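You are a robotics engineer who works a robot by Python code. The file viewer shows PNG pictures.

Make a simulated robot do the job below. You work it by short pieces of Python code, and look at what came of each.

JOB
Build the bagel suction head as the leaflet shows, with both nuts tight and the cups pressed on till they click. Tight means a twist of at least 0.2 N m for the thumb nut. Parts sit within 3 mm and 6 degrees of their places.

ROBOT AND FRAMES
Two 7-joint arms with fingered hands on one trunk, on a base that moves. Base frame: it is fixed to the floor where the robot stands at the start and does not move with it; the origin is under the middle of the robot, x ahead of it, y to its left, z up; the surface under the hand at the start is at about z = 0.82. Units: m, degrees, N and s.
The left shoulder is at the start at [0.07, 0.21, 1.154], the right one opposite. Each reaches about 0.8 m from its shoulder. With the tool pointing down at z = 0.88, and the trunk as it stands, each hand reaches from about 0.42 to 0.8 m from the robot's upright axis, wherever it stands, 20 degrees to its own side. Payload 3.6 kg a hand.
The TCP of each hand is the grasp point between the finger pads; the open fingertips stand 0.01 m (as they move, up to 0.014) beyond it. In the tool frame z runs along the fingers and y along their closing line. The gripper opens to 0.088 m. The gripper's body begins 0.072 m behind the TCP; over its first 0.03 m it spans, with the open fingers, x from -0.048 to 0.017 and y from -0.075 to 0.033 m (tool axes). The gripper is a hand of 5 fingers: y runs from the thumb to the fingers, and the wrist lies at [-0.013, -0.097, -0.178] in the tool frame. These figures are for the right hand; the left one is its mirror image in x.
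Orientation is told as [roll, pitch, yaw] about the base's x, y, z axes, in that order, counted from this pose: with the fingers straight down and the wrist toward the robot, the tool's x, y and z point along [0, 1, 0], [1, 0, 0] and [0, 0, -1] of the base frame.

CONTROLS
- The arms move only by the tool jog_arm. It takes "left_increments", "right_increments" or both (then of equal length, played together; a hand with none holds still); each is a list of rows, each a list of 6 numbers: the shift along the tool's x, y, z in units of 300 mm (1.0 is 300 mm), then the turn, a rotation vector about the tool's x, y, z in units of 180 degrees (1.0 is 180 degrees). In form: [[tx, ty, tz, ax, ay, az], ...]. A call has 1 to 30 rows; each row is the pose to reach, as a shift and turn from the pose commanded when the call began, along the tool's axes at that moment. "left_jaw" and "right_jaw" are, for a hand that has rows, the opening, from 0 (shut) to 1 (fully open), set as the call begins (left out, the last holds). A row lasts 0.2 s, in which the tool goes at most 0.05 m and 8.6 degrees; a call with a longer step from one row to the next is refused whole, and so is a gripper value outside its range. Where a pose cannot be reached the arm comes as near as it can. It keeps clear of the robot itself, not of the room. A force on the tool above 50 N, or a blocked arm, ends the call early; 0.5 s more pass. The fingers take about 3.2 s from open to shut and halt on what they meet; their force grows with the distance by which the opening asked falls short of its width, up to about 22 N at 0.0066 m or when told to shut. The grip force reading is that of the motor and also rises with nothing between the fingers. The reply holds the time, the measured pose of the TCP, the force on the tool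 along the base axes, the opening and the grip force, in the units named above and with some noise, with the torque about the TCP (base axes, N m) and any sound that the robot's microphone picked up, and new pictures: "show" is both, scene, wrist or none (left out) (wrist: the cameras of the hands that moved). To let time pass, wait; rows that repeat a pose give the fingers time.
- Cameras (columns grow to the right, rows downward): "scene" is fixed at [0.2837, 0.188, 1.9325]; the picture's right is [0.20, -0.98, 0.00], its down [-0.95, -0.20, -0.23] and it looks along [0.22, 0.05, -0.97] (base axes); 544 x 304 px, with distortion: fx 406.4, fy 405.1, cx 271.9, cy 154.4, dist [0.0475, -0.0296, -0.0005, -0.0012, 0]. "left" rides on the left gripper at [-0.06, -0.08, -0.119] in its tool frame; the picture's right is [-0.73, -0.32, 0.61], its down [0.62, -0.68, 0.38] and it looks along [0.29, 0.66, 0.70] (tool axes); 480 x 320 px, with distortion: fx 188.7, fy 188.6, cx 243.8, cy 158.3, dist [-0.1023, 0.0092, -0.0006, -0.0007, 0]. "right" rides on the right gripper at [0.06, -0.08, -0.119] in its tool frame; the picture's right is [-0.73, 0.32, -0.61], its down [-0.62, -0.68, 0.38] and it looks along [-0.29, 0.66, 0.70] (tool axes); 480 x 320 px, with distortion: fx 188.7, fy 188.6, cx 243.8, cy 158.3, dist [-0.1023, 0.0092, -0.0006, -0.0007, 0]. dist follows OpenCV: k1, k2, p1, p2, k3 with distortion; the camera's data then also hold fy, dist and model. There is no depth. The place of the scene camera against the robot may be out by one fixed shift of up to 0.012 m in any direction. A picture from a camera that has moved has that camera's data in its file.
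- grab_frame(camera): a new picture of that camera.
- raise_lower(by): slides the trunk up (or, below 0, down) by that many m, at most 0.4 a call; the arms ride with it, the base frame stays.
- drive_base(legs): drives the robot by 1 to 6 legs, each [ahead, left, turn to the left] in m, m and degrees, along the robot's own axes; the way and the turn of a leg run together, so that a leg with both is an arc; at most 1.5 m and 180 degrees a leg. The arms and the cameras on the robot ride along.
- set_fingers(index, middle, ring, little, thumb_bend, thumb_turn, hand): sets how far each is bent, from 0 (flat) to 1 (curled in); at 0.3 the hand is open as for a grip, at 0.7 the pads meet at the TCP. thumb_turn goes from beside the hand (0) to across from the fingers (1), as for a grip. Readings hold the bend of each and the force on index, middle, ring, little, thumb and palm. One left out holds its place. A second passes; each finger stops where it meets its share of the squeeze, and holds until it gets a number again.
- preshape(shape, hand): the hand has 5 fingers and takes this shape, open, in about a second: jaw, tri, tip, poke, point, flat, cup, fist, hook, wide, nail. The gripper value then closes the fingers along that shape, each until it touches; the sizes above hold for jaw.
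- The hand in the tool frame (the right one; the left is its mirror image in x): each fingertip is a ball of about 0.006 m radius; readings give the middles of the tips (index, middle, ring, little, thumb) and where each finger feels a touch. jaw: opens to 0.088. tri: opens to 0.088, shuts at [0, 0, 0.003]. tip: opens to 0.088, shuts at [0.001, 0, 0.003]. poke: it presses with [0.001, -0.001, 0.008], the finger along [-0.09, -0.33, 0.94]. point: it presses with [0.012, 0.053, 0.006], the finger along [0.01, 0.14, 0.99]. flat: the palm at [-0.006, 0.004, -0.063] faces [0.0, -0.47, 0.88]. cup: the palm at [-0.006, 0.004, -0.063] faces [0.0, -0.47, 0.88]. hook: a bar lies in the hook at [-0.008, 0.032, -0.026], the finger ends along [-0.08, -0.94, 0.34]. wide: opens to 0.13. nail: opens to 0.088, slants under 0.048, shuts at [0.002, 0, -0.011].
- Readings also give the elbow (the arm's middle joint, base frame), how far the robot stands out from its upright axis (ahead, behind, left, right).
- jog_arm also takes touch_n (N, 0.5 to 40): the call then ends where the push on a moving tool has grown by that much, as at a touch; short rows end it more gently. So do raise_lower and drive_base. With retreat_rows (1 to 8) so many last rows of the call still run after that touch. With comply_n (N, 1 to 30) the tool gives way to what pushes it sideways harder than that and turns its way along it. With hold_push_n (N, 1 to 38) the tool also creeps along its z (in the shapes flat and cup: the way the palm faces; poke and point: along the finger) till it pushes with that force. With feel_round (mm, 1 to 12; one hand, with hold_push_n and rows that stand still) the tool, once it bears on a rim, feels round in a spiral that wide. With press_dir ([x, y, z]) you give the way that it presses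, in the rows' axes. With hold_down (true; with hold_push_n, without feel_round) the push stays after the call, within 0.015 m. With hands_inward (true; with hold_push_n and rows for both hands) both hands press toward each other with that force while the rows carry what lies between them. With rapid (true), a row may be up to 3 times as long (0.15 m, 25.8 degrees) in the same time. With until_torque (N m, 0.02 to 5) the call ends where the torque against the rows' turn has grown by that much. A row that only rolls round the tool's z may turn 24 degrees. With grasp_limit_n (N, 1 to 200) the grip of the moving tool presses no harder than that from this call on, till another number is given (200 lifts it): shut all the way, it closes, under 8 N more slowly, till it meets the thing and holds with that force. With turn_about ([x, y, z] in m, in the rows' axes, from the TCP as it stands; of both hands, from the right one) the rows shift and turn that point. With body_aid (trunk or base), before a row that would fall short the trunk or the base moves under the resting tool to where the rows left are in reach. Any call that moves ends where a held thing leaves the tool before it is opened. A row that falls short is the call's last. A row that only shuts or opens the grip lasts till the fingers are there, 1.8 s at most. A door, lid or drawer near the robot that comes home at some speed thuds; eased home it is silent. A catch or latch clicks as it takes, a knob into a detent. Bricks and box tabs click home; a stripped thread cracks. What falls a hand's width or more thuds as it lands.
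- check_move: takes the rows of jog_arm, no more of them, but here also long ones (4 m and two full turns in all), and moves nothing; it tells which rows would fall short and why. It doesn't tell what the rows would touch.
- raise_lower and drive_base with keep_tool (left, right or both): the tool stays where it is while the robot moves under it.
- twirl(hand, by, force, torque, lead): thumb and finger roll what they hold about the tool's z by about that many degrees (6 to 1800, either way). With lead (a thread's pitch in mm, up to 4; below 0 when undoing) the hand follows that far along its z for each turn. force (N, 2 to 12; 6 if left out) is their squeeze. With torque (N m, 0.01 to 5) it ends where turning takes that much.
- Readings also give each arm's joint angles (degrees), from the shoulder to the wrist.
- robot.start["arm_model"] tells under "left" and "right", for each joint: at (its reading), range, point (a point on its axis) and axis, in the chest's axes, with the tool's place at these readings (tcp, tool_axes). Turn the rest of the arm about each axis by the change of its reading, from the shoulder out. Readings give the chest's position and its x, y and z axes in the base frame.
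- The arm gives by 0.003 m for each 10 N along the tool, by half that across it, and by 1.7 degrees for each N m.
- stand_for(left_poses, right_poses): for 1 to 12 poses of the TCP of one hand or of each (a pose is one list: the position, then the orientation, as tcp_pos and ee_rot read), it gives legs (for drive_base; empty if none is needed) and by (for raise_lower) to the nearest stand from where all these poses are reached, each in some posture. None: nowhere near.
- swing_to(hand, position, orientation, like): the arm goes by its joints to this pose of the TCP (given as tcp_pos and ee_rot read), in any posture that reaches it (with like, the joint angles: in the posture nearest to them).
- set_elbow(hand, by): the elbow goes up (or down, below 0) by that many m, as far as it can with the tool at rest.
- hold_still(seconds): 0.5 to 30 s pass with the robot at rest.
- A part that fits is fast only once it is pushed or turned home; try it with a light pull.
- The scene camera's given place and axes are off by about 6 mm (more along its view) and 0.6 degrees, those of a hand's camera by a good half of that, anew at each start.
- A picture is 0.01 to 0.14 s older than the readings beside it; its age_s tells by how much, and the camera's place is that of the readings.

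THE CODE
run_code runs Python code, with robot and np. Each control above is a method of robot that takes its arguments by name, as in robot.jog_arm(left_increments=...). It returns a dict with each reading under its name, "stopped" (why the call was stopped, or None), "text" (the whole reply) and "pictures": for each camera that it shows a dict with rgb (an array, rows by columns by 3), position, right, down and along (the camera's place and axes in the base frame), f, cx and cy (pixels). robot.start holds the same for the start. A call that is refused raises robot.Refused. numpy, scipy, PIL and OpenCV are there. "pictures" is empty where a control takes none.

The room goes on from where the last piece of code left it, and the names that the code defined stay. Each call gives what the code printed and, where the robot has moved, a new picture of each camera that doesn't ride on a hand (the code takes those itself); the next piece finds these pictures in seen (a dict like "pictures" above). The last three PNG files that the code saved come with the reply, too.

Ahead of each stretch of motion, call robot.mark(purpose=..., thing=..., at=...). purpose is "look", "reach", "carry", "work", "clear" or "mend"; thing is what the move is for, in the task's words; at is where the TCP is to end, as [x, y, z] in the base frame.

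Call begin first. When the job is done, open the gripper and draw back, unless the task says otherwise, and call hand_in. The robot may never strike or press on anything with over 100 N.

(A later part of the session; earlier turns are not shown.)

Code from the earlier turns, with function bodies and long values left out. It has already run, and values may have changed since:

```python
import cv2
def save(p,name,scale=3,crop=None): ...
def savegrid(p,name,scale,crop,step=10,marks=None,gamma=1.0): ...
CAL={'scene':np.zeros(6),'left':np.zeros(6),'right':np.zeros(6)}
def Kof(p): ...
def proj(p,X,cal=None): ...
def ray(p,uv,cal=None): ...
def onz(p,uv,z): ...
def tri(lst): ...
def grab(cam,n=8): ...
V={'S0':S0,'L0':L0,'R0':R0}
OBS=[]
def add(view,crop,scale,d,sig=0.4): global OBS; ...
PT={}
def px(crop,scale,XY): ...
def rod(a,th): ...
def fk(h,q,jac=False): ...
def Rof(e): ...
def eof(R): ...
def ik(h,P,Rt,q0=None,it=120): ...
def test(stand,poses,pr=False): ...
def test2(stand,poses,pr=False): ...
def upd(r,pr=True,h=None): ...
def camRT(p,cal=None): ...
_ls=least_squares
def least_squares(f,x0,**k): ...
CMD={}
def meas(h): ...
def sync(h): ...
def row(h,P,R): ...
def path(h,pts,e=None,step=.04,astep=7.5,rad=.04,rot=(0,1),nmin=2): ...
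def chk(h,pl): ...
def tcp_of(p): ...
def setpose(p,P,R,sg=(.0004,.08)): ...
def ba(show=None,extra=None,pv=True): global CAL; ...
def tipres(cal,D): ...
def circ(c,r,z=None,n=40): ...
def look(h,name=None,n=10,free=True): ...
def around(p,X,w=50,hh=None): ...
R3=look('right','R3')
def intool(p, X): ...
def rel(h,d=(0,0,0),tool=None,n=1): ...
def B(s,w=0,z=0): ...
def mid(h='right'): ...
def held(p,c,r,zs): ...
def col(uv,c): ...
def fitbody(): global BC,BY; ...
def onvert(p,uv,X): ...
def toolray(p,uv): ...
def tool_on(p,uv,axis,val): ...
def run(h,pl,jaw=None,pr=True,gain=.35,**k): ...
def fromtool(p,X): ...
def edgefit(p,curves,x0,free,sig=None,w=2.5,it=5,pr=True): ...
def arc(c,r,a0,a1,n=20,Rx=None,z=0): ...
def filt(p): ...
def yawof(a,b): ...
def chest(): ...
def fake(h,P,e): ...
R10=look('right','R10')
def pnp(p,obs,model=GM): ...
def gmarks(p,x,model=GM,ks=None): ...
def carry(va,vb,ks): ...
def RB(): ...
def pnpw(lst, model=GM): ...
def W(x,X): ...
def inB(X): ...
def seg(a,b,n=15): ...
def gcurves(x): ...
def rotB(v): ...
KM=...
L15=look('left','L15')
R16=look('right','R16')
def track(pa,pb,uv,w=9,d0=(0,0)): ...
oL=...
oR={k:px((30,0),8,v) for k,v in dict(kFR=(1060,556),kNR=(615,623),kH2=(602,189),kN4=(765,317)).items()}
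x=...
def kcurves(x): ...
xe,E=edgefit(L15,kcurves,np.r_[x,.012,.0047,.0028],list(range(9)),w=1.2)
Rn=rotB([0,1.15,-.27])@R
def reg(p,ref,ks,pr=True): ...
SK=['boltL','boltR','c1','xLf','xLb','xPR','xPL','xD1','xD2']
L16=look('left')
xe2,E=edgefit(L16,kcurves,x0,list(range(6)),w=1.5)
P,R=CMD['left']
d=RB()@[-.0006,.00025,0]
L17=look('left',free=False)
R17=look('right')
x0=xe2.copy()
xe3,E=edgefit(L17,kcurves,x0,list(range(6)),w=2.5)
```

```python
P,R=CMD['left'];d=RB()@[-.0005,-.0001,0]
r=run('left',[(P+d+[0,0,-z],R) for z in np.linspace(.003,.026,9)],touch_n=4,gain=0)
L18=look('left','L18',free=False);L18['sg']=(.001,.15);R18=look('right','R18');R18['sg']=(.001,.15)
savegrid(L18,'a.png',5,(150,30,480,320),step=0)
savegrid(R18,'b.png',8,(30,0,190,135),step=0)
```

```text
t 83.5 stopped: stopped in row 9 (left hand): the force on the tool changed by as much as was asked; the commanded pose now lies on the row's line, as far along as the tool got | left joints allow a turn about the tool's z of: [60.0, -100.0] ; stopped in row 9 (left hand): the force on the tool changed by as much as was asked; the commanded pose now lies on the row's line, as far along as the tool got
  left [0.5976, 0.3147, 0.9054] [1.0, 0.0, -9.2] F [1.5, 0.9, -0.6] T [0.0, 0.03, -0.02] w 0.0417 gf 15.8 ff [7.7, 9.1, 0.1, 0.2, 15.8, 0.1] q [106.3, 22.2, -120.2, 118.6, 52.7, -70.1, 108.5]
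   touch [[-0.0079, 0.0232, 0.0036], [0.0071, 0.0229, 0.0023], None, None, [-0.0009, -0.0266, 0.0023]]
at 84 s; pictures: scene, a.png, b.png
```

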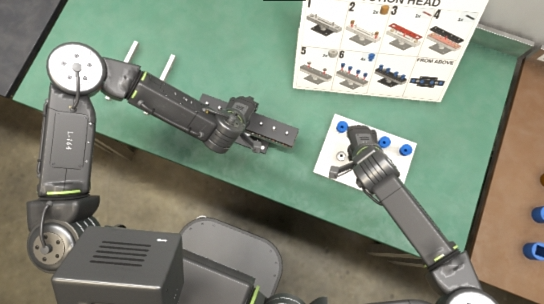

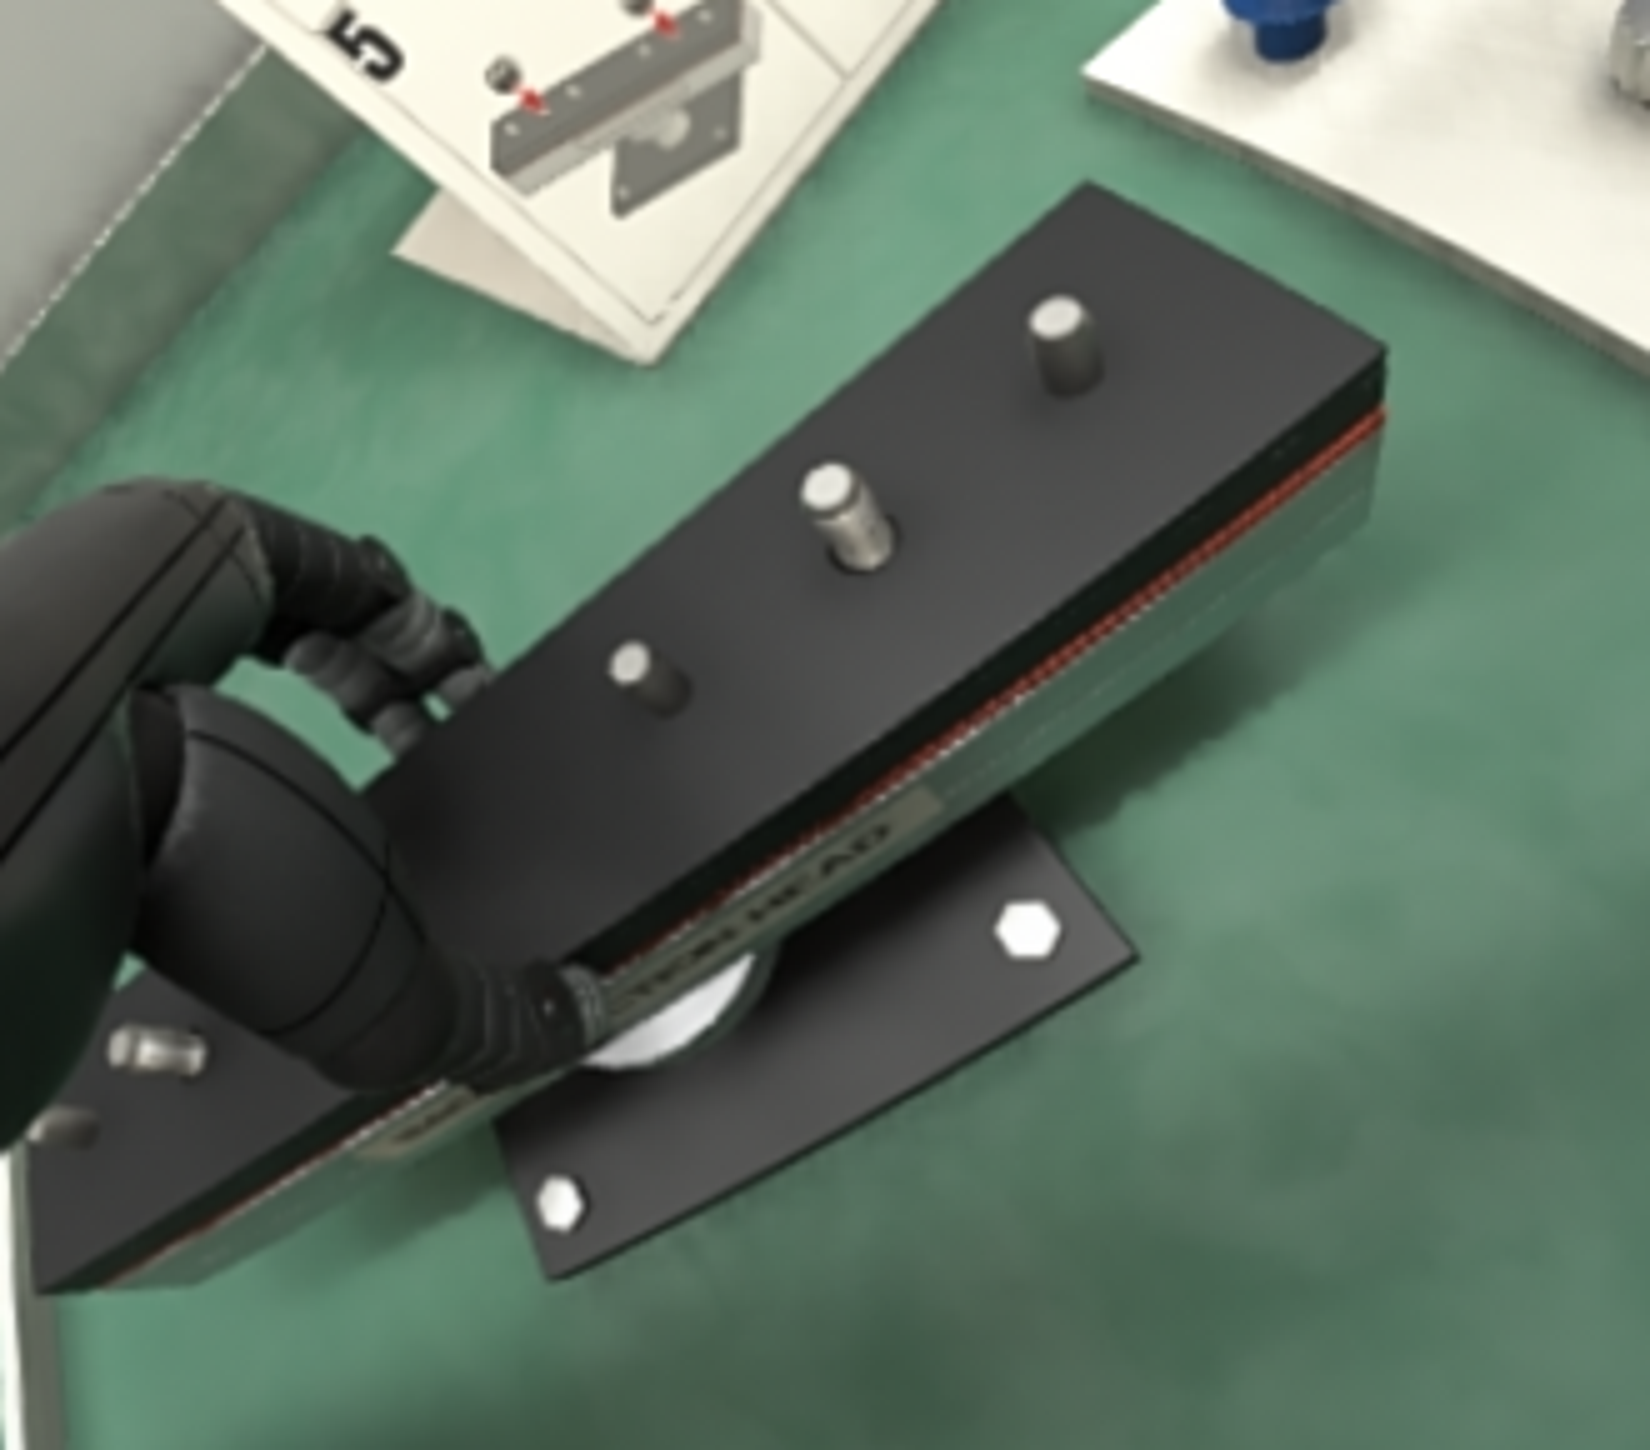

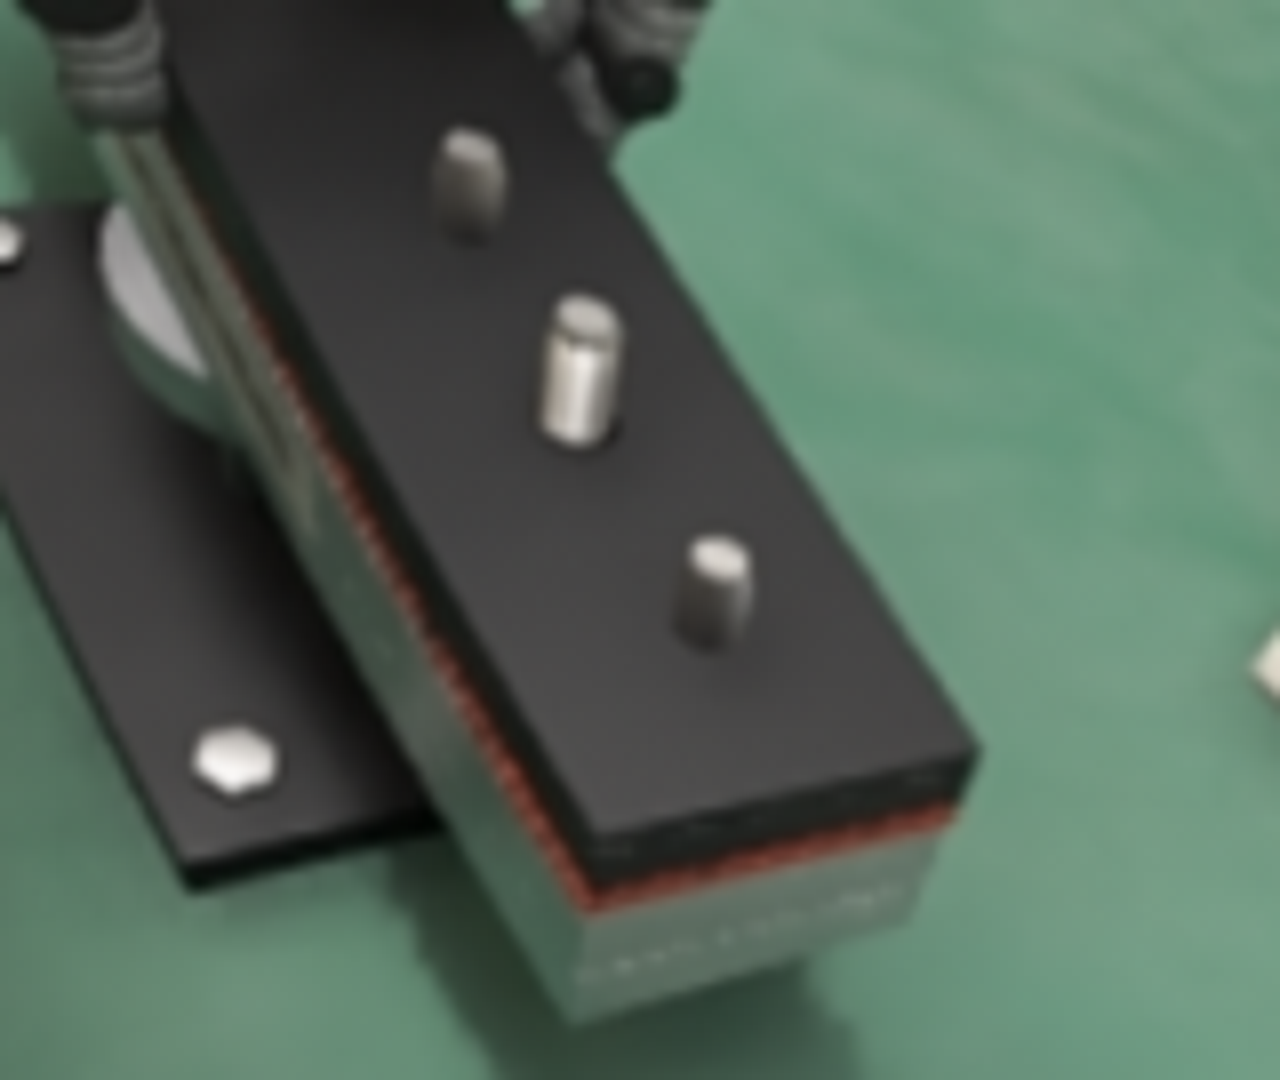

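```python
robot.mark(purpose='clear',thing='cup plate',at=list(CMD['left'][0]))
r=run('left',rel('left')*2,jaw=.066/.088)
for P,y in (([.64,.61,.98],-55),([.64,.60,.96],-65),([.64,.60,.96],-75),([.64,.60,.99],-70)):
    print(P,y,proj(fake('left',P,[0,0,y]),[B(-.11,0,.06),B(-.11,0,0.014),B(-.075,0,.03),B(.075,0,.03),B(.11,0,.014)]).round(0).tolist())
    chk('left',[(CMD['left'][0]+[0,0,.05],CMD['left'][1]),(np.array(P),Rof([0,0,y]))])
zt=PT['tBL'][2];print(zt,PT['n1'],PT['c1'])
n=PT['n1'];cc=PT['c1']
M=np.vstack([circ(n,.014,zt+z,24) for z in(.004,.017)]+[circ(cc,r_,zt+z,24) for r_,z in((.007,0),(.0125,.013),(.0125,.024),(.0155,.037))])
savegrid(L15,'a.png',14,(380,25,480,95),step=0,marks=proj(L15,M))
savegrid(R3,'b.png',10,(160,40,320,180),step=0,marks=proj(R3,M),gamma=.8)
savegrid(R10,'c.png',22,(250,58,312,122),step=0)
```

```text
t 85.4 stopped: None | left joints allow a turn about the tool's z of: [60.0, -100.0]
  left [0.5974, 0.3144, 0.905] [1.2, 0.0, -9.3] F [-0.3, -0.7, 0.0] T [0.02, 0.03, -0.02] w 0.0682 gf 0.1 ff [0.0, 0.0, 0.0, 0.0, 0.1, 0.0] q [106.2, 22.2, -120.2, 118.6, 52.6, -70.1, 108.5]
   err mm [-0.2 -0.3 -0.4] deg [ 0.05 -0.01 -0.02]
   meanF [0.44, 0.06, 0.07]
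[0.64, 0.61, 0.98] -55 [[319.0, -31.0], [328.0, -8.0], [323.0, -5.0], [312.0, 53.0], [312.0, 79.0]]
2 rows: every row is in reach
left fingertips at the last pose, as now bent (base frame): [[0.655, 0.573, 0.977], [0.667, 0.581, 0.977], [0.653, 0.625, 1.028], [0.661, 0.632, 1.035], [0.616, 0.642, 0.978]]
[0.64, 0.6, 0.96] -65 [[279.0, -19.0], [291.0, 3.0], [286.0, 4.0], [282.0, 56.0], [285.0, 81.0]]
2 rows: every row is in reach
left fingertips at the last pose, as now bent (base frame): [[0.649, 0.561, 0.957], [0.662, 0.567, 0.957], [0.656, 0.613, 1.008], [0.664, 0.618, 1.015], [0.622, 0.635, 0.958]]
[0.64, 0.6, 0.96] -75 [[249.0, 3.0], [261.0, 21.0], [258.0, 23.0], [260.0, 68.0], [267.0, 90.0]]
2 rows: every row is in reach
left fingertips at the last pose, as now bent (base frame): [[0.642, 0.56, 0.957], [0.656, 0.563, 0.957], [0.658, 0.609, 1.008], [0.667, 0.613, 1.015], [0.628, 0.638, 0.958]]
[0.64, 0.6, 0.99] -70 [[271.0, 5.0], [282.0, 24.0], [279.0, 26.0], [280.0, 76.0], [285.0, 98.0]]
2 rows: every row is in reach
left fingertips at the last pose, as now bent (base frame): [[0.646, 0.56, 0.987], [0.659, 0.565, 0.987], [0.657, 0.611, 1.038], [0.666, 0.615, 1.045], [0.625, 0.637, 0.988]]
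0.8248104619325636 [0.568  0.0496 0.8437] [0.6454 0.063  0.8536]
at 85 s; pictures: scene, a.png, b.png, c.png
```

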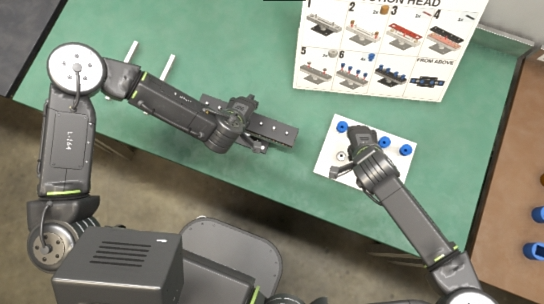

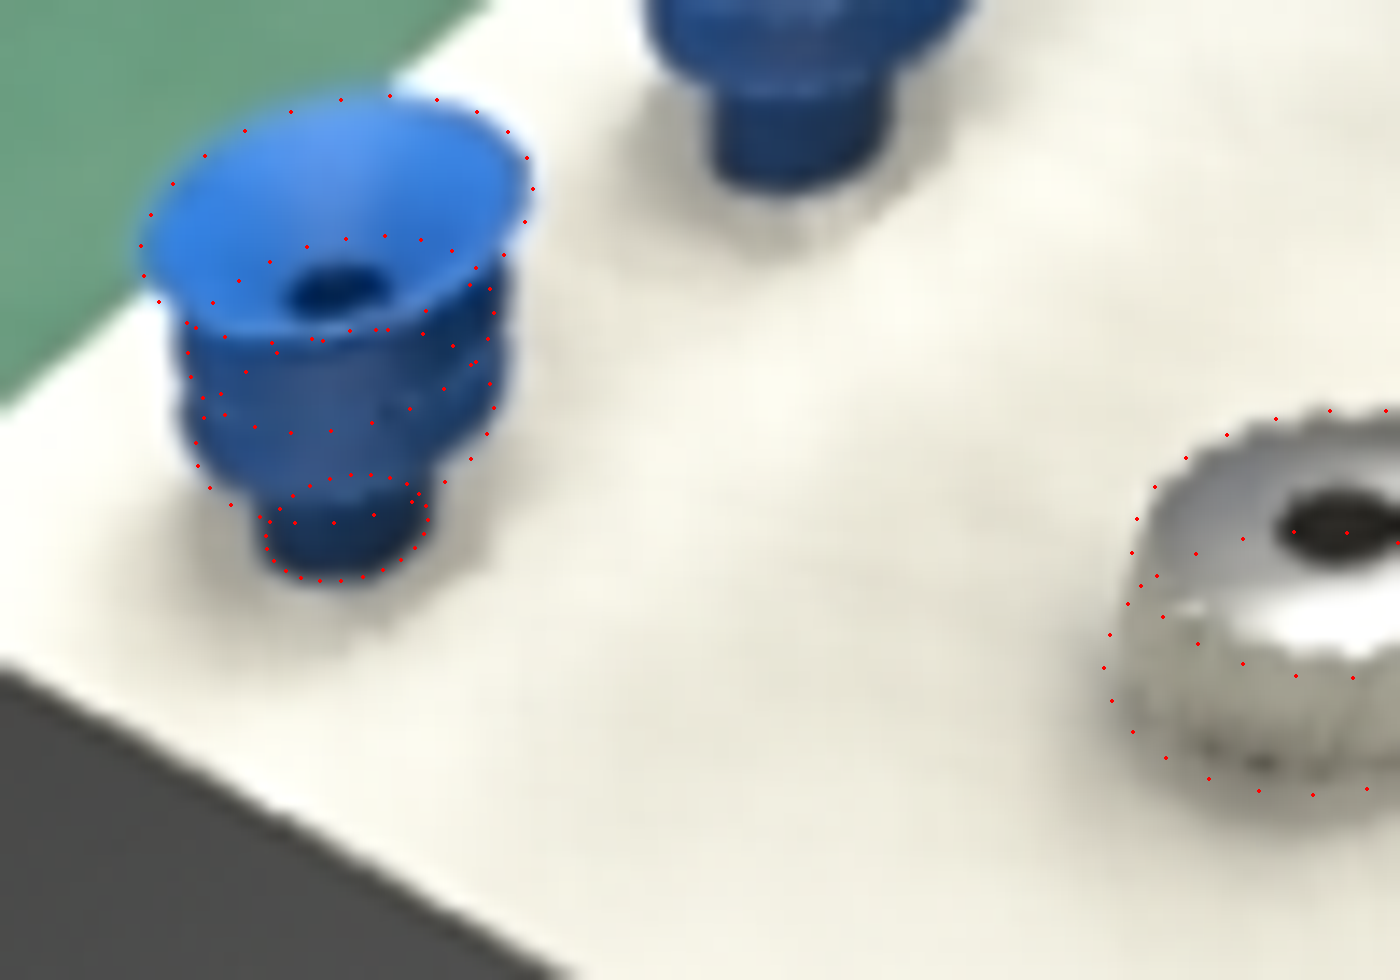

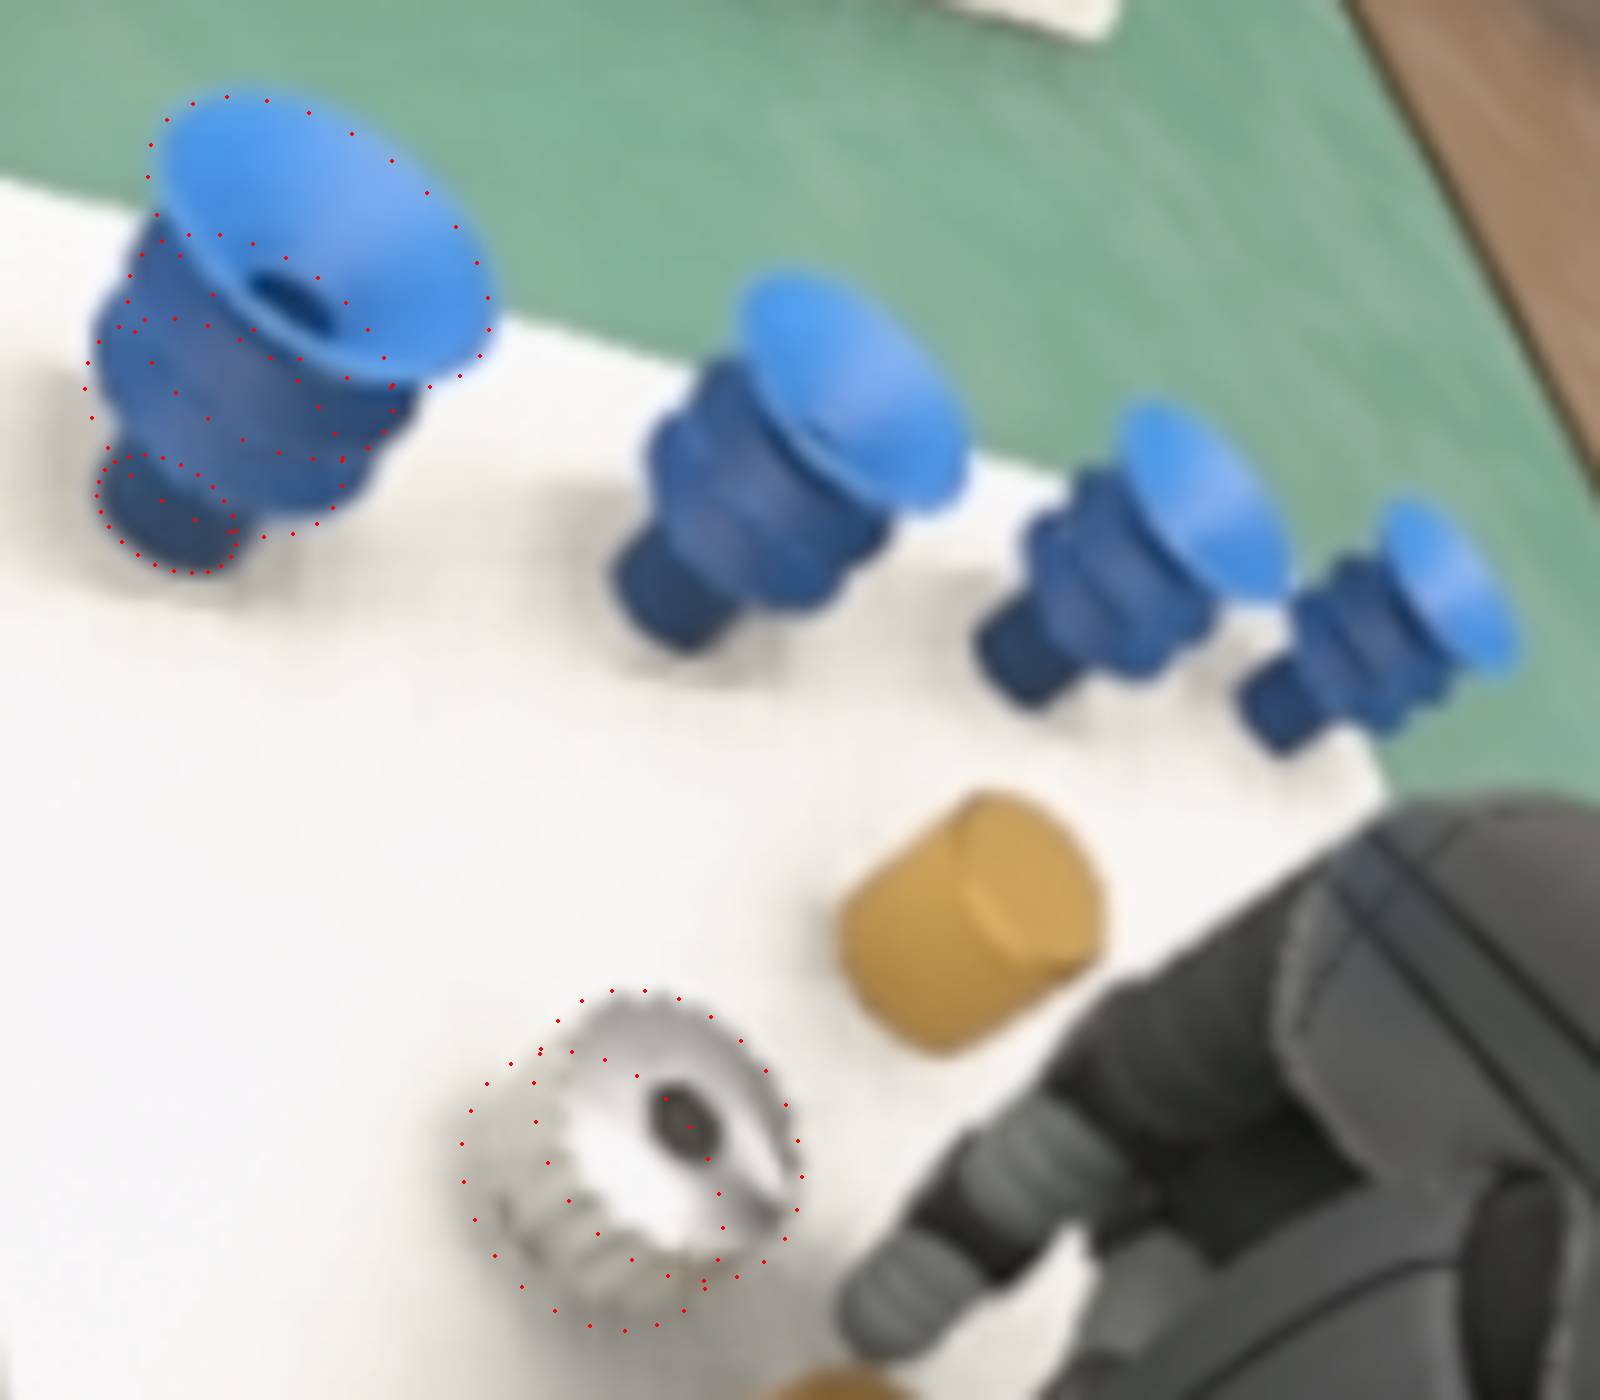

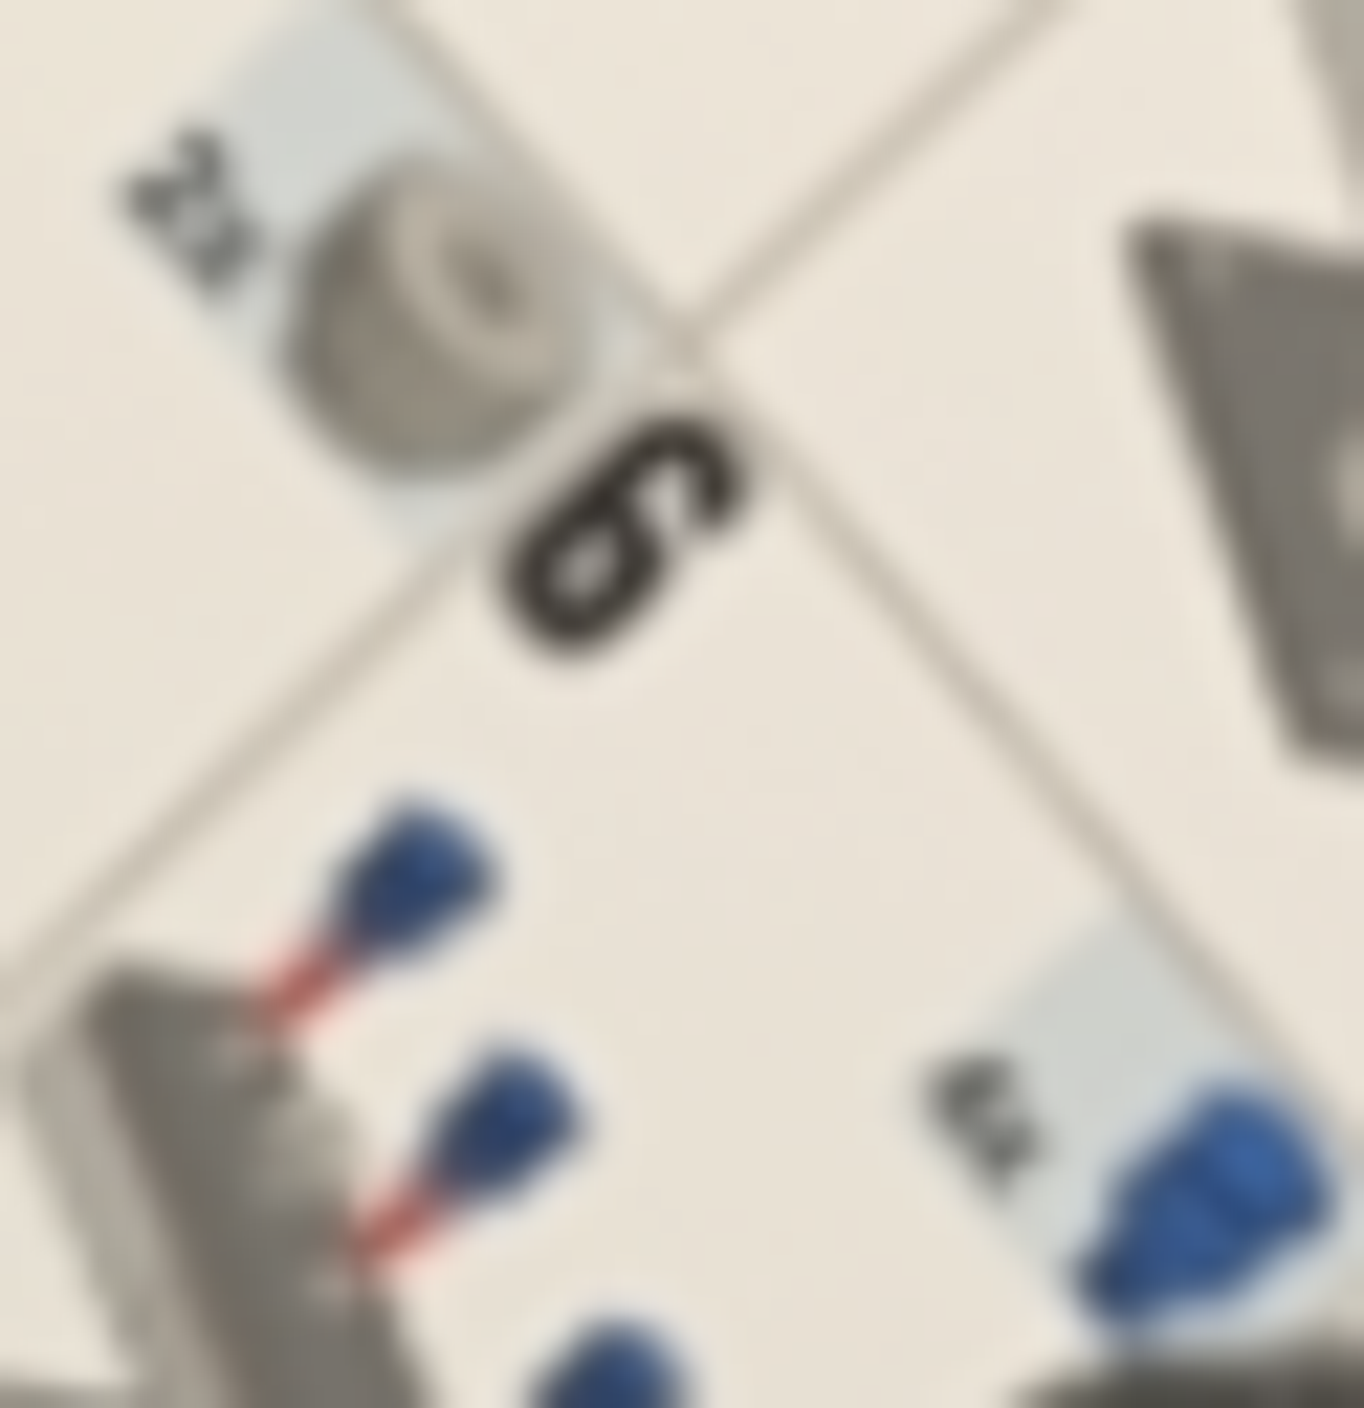

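```python
g=np.array([.645,.59,1.0])
robot.mark(purpose='clear',thing='cup plate',at=list(g))
P0=CMD['left'][0]
r=run('left',path('left',[[P0[0],P0[1],.97],g],[0,0,-76],rot=(.1,1),rad=.04,astep=8.3))
n=PT['n1'];g=np.array([n[0],n[1],zt+.0155])
robot.mark(purpose='reach',thing='thumb nut',at=list(g))
r=run('right',path('right',[g+[0,0,.022]],[0,0,0],step=.03))
L19=look('left','L19');L19['sg']=(.001,.15);R19=look('right','R19');R19['sg']=(.001,.15)
PM=[B(s,0,.0262) for s in(.11,.04,-.04,-.11)]+[B(s,w,.0142) for s in(-.135,.135) for w in(-.025,.025)]+[PT['sLt'],PT['sRt'],PT['boltL'],PT['boltR']]
savegrid(L19,'a.png',11,(215,0,335,140),step=0,marks=proj(L19,PM))
savegrid(R19,'b.png',6,(90,40,340,290),step=0,marks=proj(R19,[PT[k] for k in('n1','n2','tBL','tTL','c1','c2','c3','c4')]))
```

```text
t 89.1 stopped: None | left joints allow a turn about the tool's z of: [40.0, -130.0]
  left [0.6446, 0.5891, 1.0013] [0.2, -0.1, -76.1] F [0.5, -0.1, -0.1] T [0.01, -0.01, -0.02] w 0.0686 gf 0.0 ff [0.0, 0.0, 0.0, 0.0, 0.0, 0.0] q [114.0, 75.1, -113.7, 100.4, 123.2, -61.9, -49.8]
   err mm [-0.4 -0.9  1.3] deg [-0.05 -0.22 -0.1 ]
t 90.7 stopped: None | right joints allow a turn about the tool's z of: [130.0, -30.0]
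  right [0.567, 0.0521, 0.8619] [0.2, -0.3, -0.1] F [0.0, -0.3, -0.8] T [0.0, 0.0, -0.01] w 0.0419 gf 0.0 ff [0.0, 0.0, 0.1, 0.0, 0.0, 0.0] q [97.4, 62.9, -121.2, 120.5, -138.3, 47.4, -109.2]
   err mm [-1.   2.5 -0.4] deg [ 0.2 -0.3 -0.1]
at 91 s; pictures: scene, a.png, b.png
```

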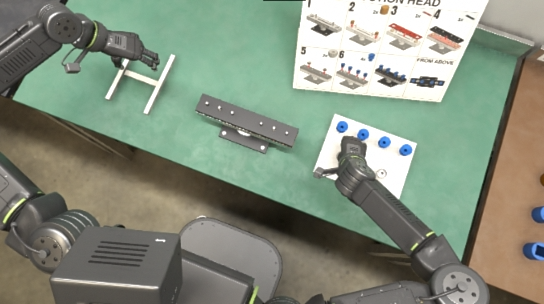

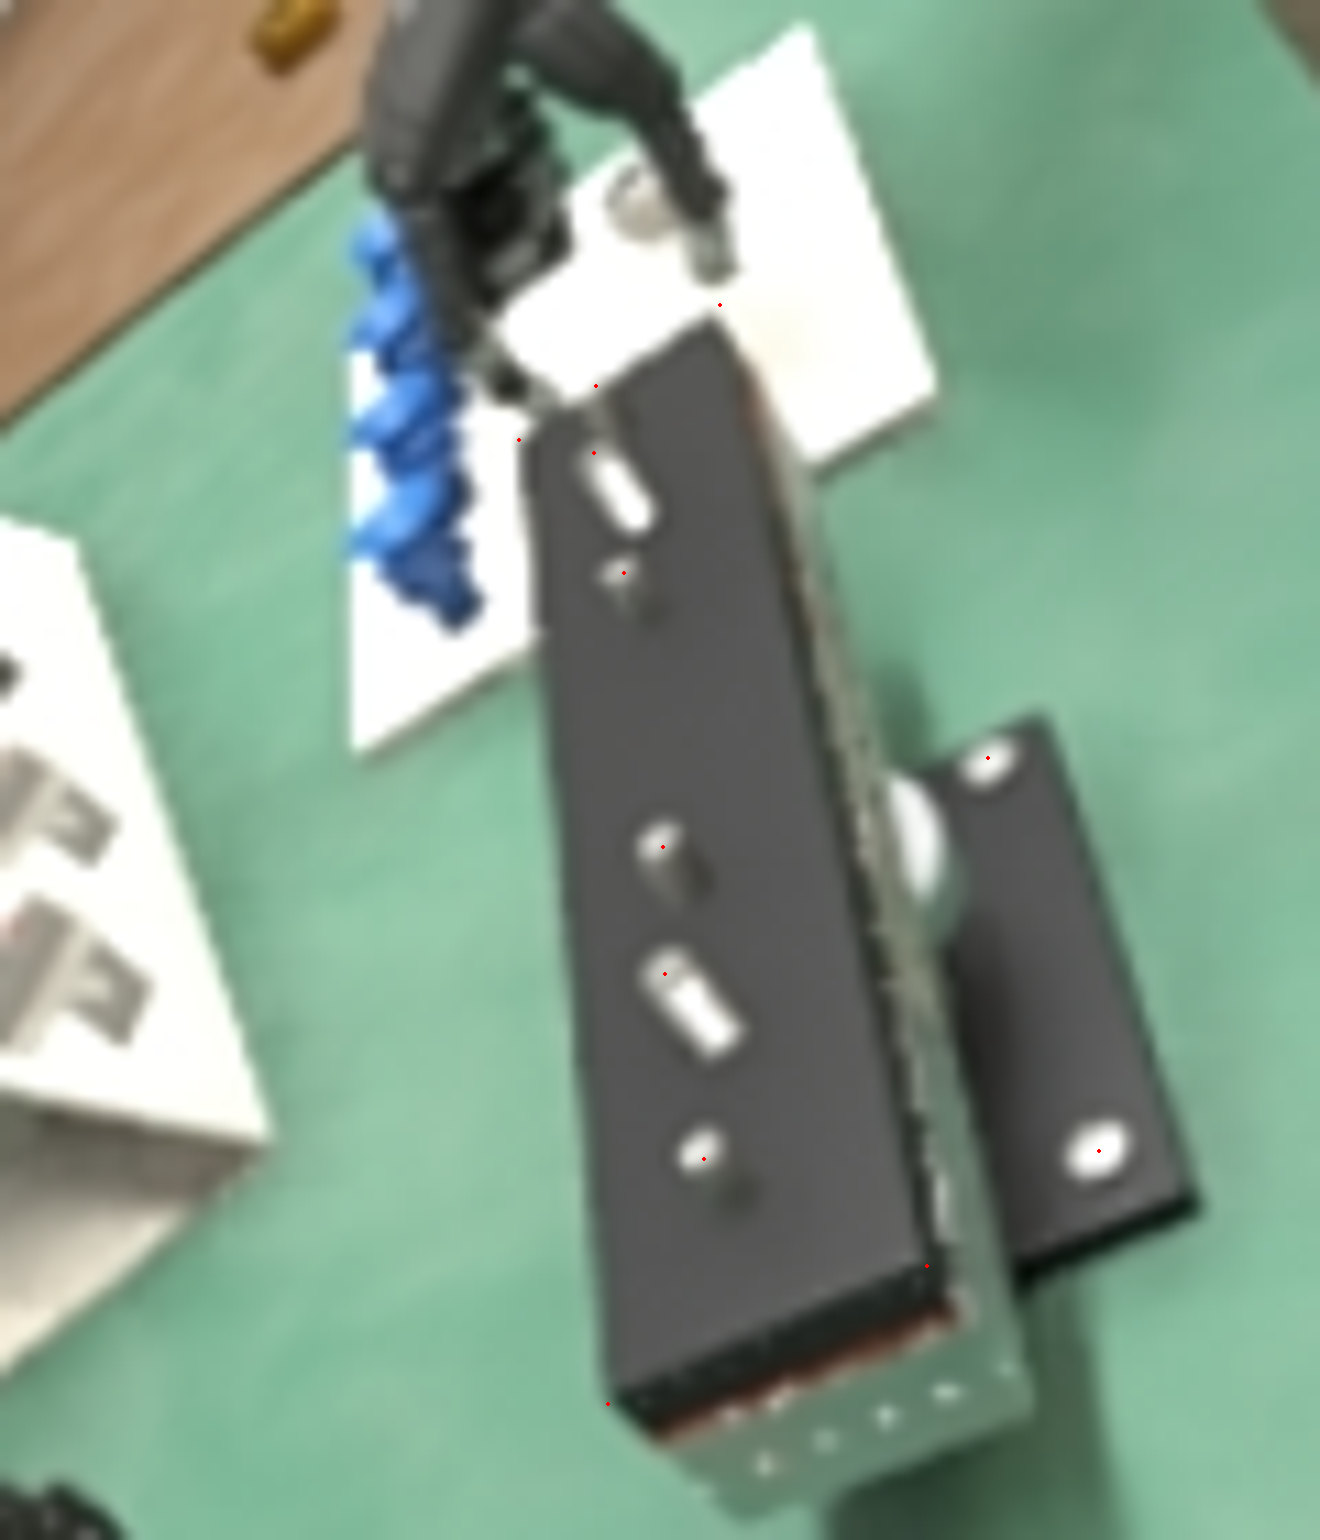

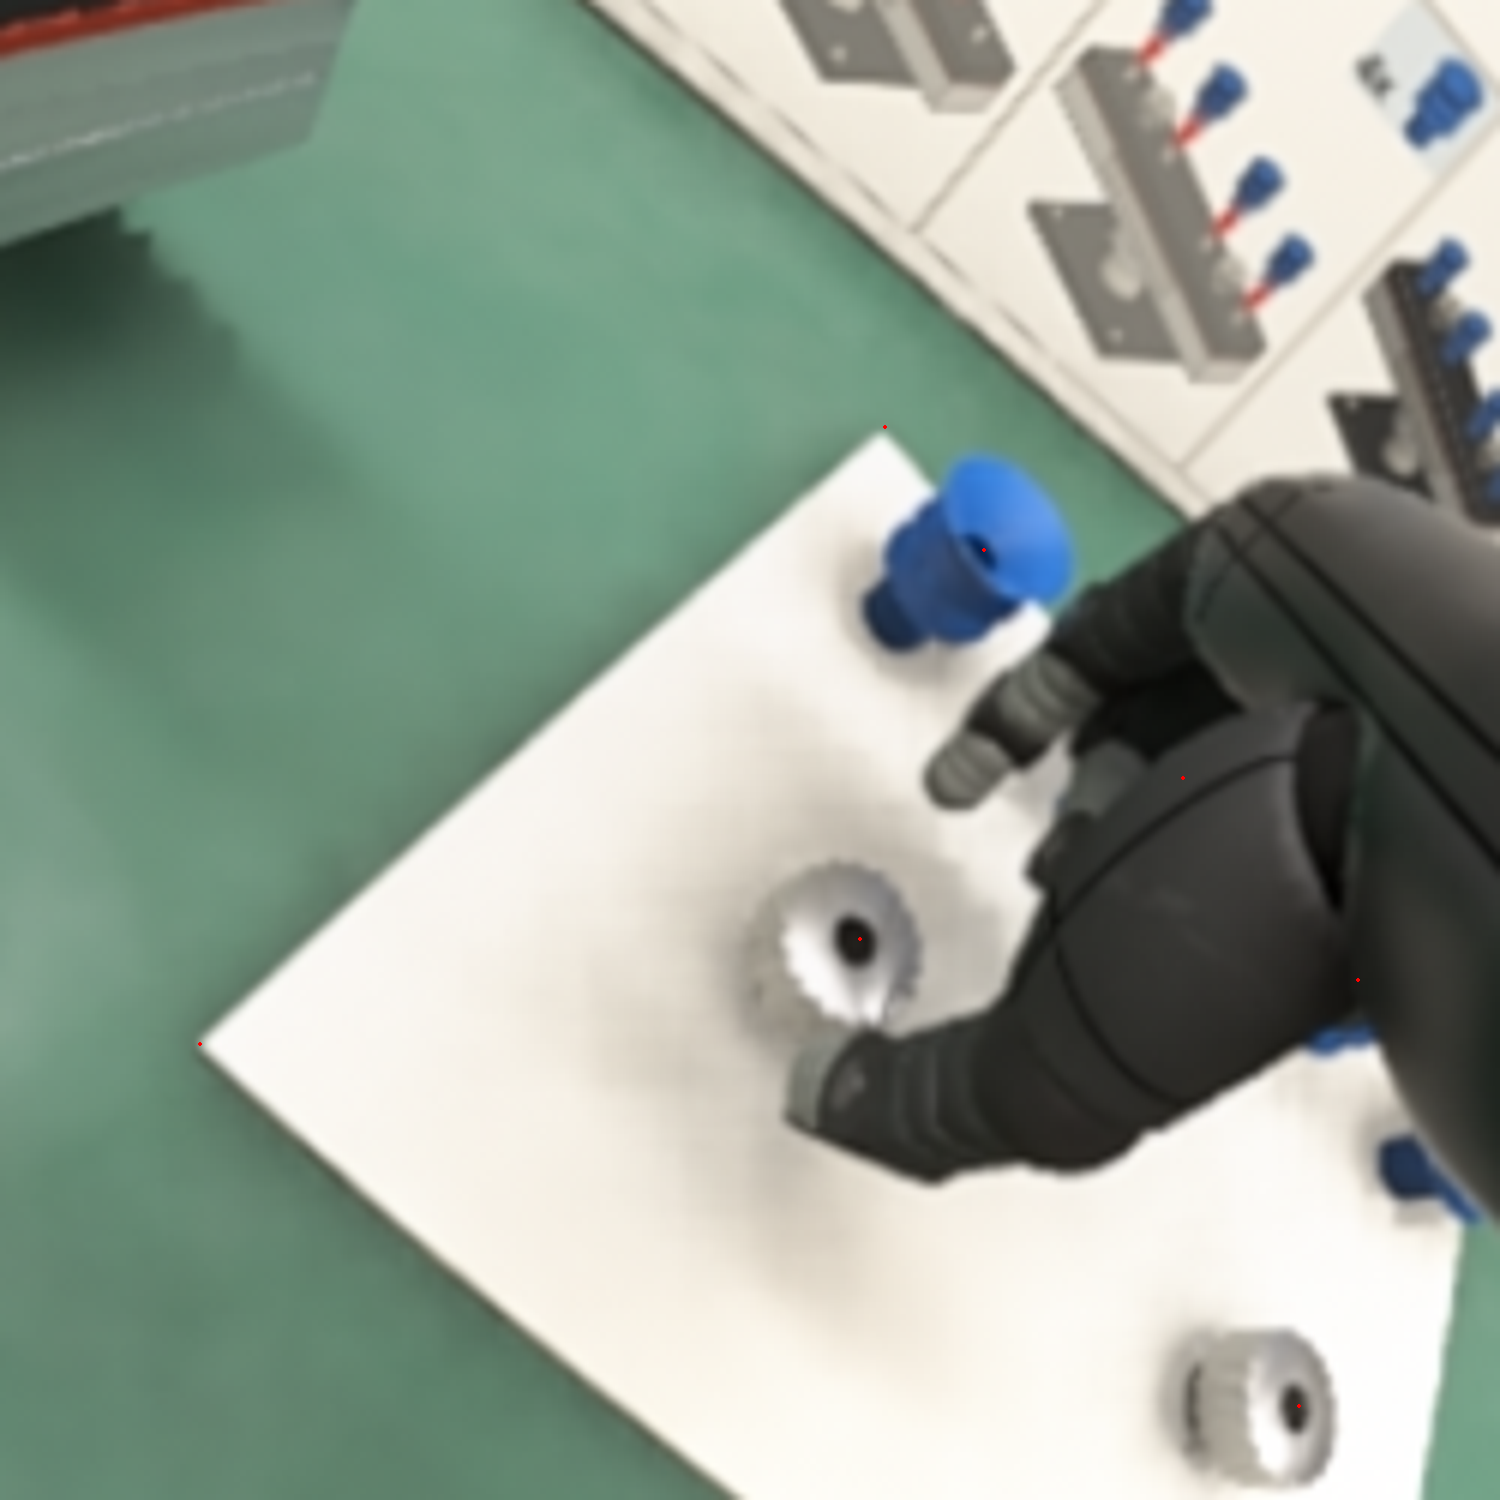

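```python
add('R19',(90,40),6,dict(tTL=(883,427),tBL=(197,1045),n1=(855,940),n2=(1295,1408)),0.3)
add('L19',(215,0),11,dict(boltL=(1099,1151),boltR=(989,762),sLt=(664,970),tTL=(356,757),tBL=(943,390),tBR=(807,17),N1=(701,1151),N2=(659,843),N3=(618,574),xLf=(273,1140),xPR=(1044,708),PFL=(608,1393),PNL=(927,1258),PNR=(714,314)),0.35)
ba(show=['n1','sLt'],pv=False);fitbody();print(CAL['L19'],CAL['R19'])
d=intool(R19,PT['n1']);print(d)
P,R=CMD['right'];tgt=P+R@(d-[0,.0007,-.0034])
r=run('right',path('right',[[tgt[0],tgt[1],tgt[2]+.012],tgt],step=.01),gain=0)
R20=look('right');reg(R20,'R19',['tTL','tBL','n1','n2']);d=intool(R20,PT['n1']);print(d)
if abs(d[0])<.003:
    pl=rel('right',tool=(d-[0,.0007,-.0034])*.8)
    r=run('right',pl*5,jaw=0.010/.088,grasp_limit_n=10,gain=0)
R21=look('right',free=False);reg(R21,'R19',['tTL','tBL','n2']);print(intool(R21,PT['n1']))
savegrid(R21,'a.png',14,(205,155,285,235),step=0,marks=proj(R21,np.vstack([circ(PT['n1'],.0132,PT['n1'][2]-.001),circ(PT['n1'],.0132,PT['n1'][2]-.014),[PT['n1']]])),gamma=.8)
```

```text
n1 [0.568  0.0497 0.8435] sd [0.5 0.4 0.8] S0[0.1 0.1] L0[-0.1  0.1] R0[-0.1 -0.2] R1[0.2 0.1] R2[ 0.1 -0.1] R3[-0.1  0.1] R7[0.1 0.1] R10[-0. -0.] R11[-0.1 -0. ] R12[-0.1 -0. ] R13[-0.1 -0. ] L15[-0.1  0.2] R16[0. 0.] R19[0.2 0. ]
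sLt [0.6085 0.388  0.925 ] sd [0.5 0.5 0.7] R1[-0.3  0.1] L1[ 0.2 -0.2] R8[-0.1 -0.2] L10[ 0.4 -0.4] L19[0.1 0.3]
scene [ 1.7 -2.5 18. ] [-0.23  0.25 -0.15] sd [2.9 4.  1.4] [0.21 0.15 0.07]
left [-0.3 -4.  -2.5] [ 0.1  -0.05 -0.74] sd [0.5 0.5 0.8] [0.09 0.09 0.07]
right [-2.2  0.6 -5.1] [-0.26 -0.02  0.25] sd [0.5 0.5 0.7] [0.1  0.09 0.07]
body [0.596  0.3139 0.8935] -9.499342863987804 scale 1.001045063745281 {'bFL': np.complex128(25+135j), 'bFR': np.complex128(25-134.9j), 'bNL': np.complex128(-25.2+134.9j), 'bNR': np.complex128(-24.9-135.1j), 'slotL': np.complex128(0.1+60j), 'slotR': np.complex128(-0-59.9j), 'sLb': np.complex128(0.1+75.1j), 'sRb': np.complex128(0.3-75.1j), 'pR': np.complex128(-0.4-110j)}
[-0.0001  0.0001  0.0001 -0.0013 -0.0004  0.    ] [ 0.0002 -0.0002  0.0004 -0.0002  0.0006 -0.    ]
[-0.0014  0.0006  0.019 ]
t 91.8 stopped: None | right joints allow a turn about the tool's z of: [130.0, -30.0]
  right [0.5674, 0.0496, 0.8406] [0.2, -0.2, 0.0] F [-0.4, -1.1, 0.3] T [-0.01, -0.01, -0.01] w 0.0419 gf 0.1 ff [0.0, 0.0, 0.1, 0.0, 0.0, 0.0] q [95.1, 61.5, -123.1, 118.4, -142.5, 45.0, -106.0]
   err mm [-0.2  0.6  0.9] deg [ 0.2 -0.2  0. ]
reg 4 [ 0.0001  0.0005  0.0003 -0.0003  0.0003  0.0006] rms 0.12
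[-0.      0.0006 -0.003 ]
t 93.7 stopped: None | right joints allow a turn about the tool's z of: [130.0, -30.0]
  right [0.5666, 0.0486, 0.8392] [0.2, -0.2, 0.0] F [0.2, 0.6, 0.4] T [0.0, -0.03, 0.01] w 0.0197 gf 10.3 ff [9.7, 0.0, 0.1, 0.0, 9.7, 0.0] q [95.0, 61.5, -123.1, 118.4, -142.6, 45.0, -106.0]
   err mm [-0.9 -0.4 -0.2] deg [ 0.2 -0.2  0. ]
   touch [[0.0017, 0.0115, 0.0041], None, None, None, [-0.0003, -0.0144, 0.0025]]
   meanF [0.13, -0.05, 0.03]
reg 3 [ 0.0004  0.0008  0.0002 -0.0018  0.001   0.0007] rms 0.142
[ 0.0003  0.0008 -0.0041]
at 94 s; pictures: scene, a.png
```

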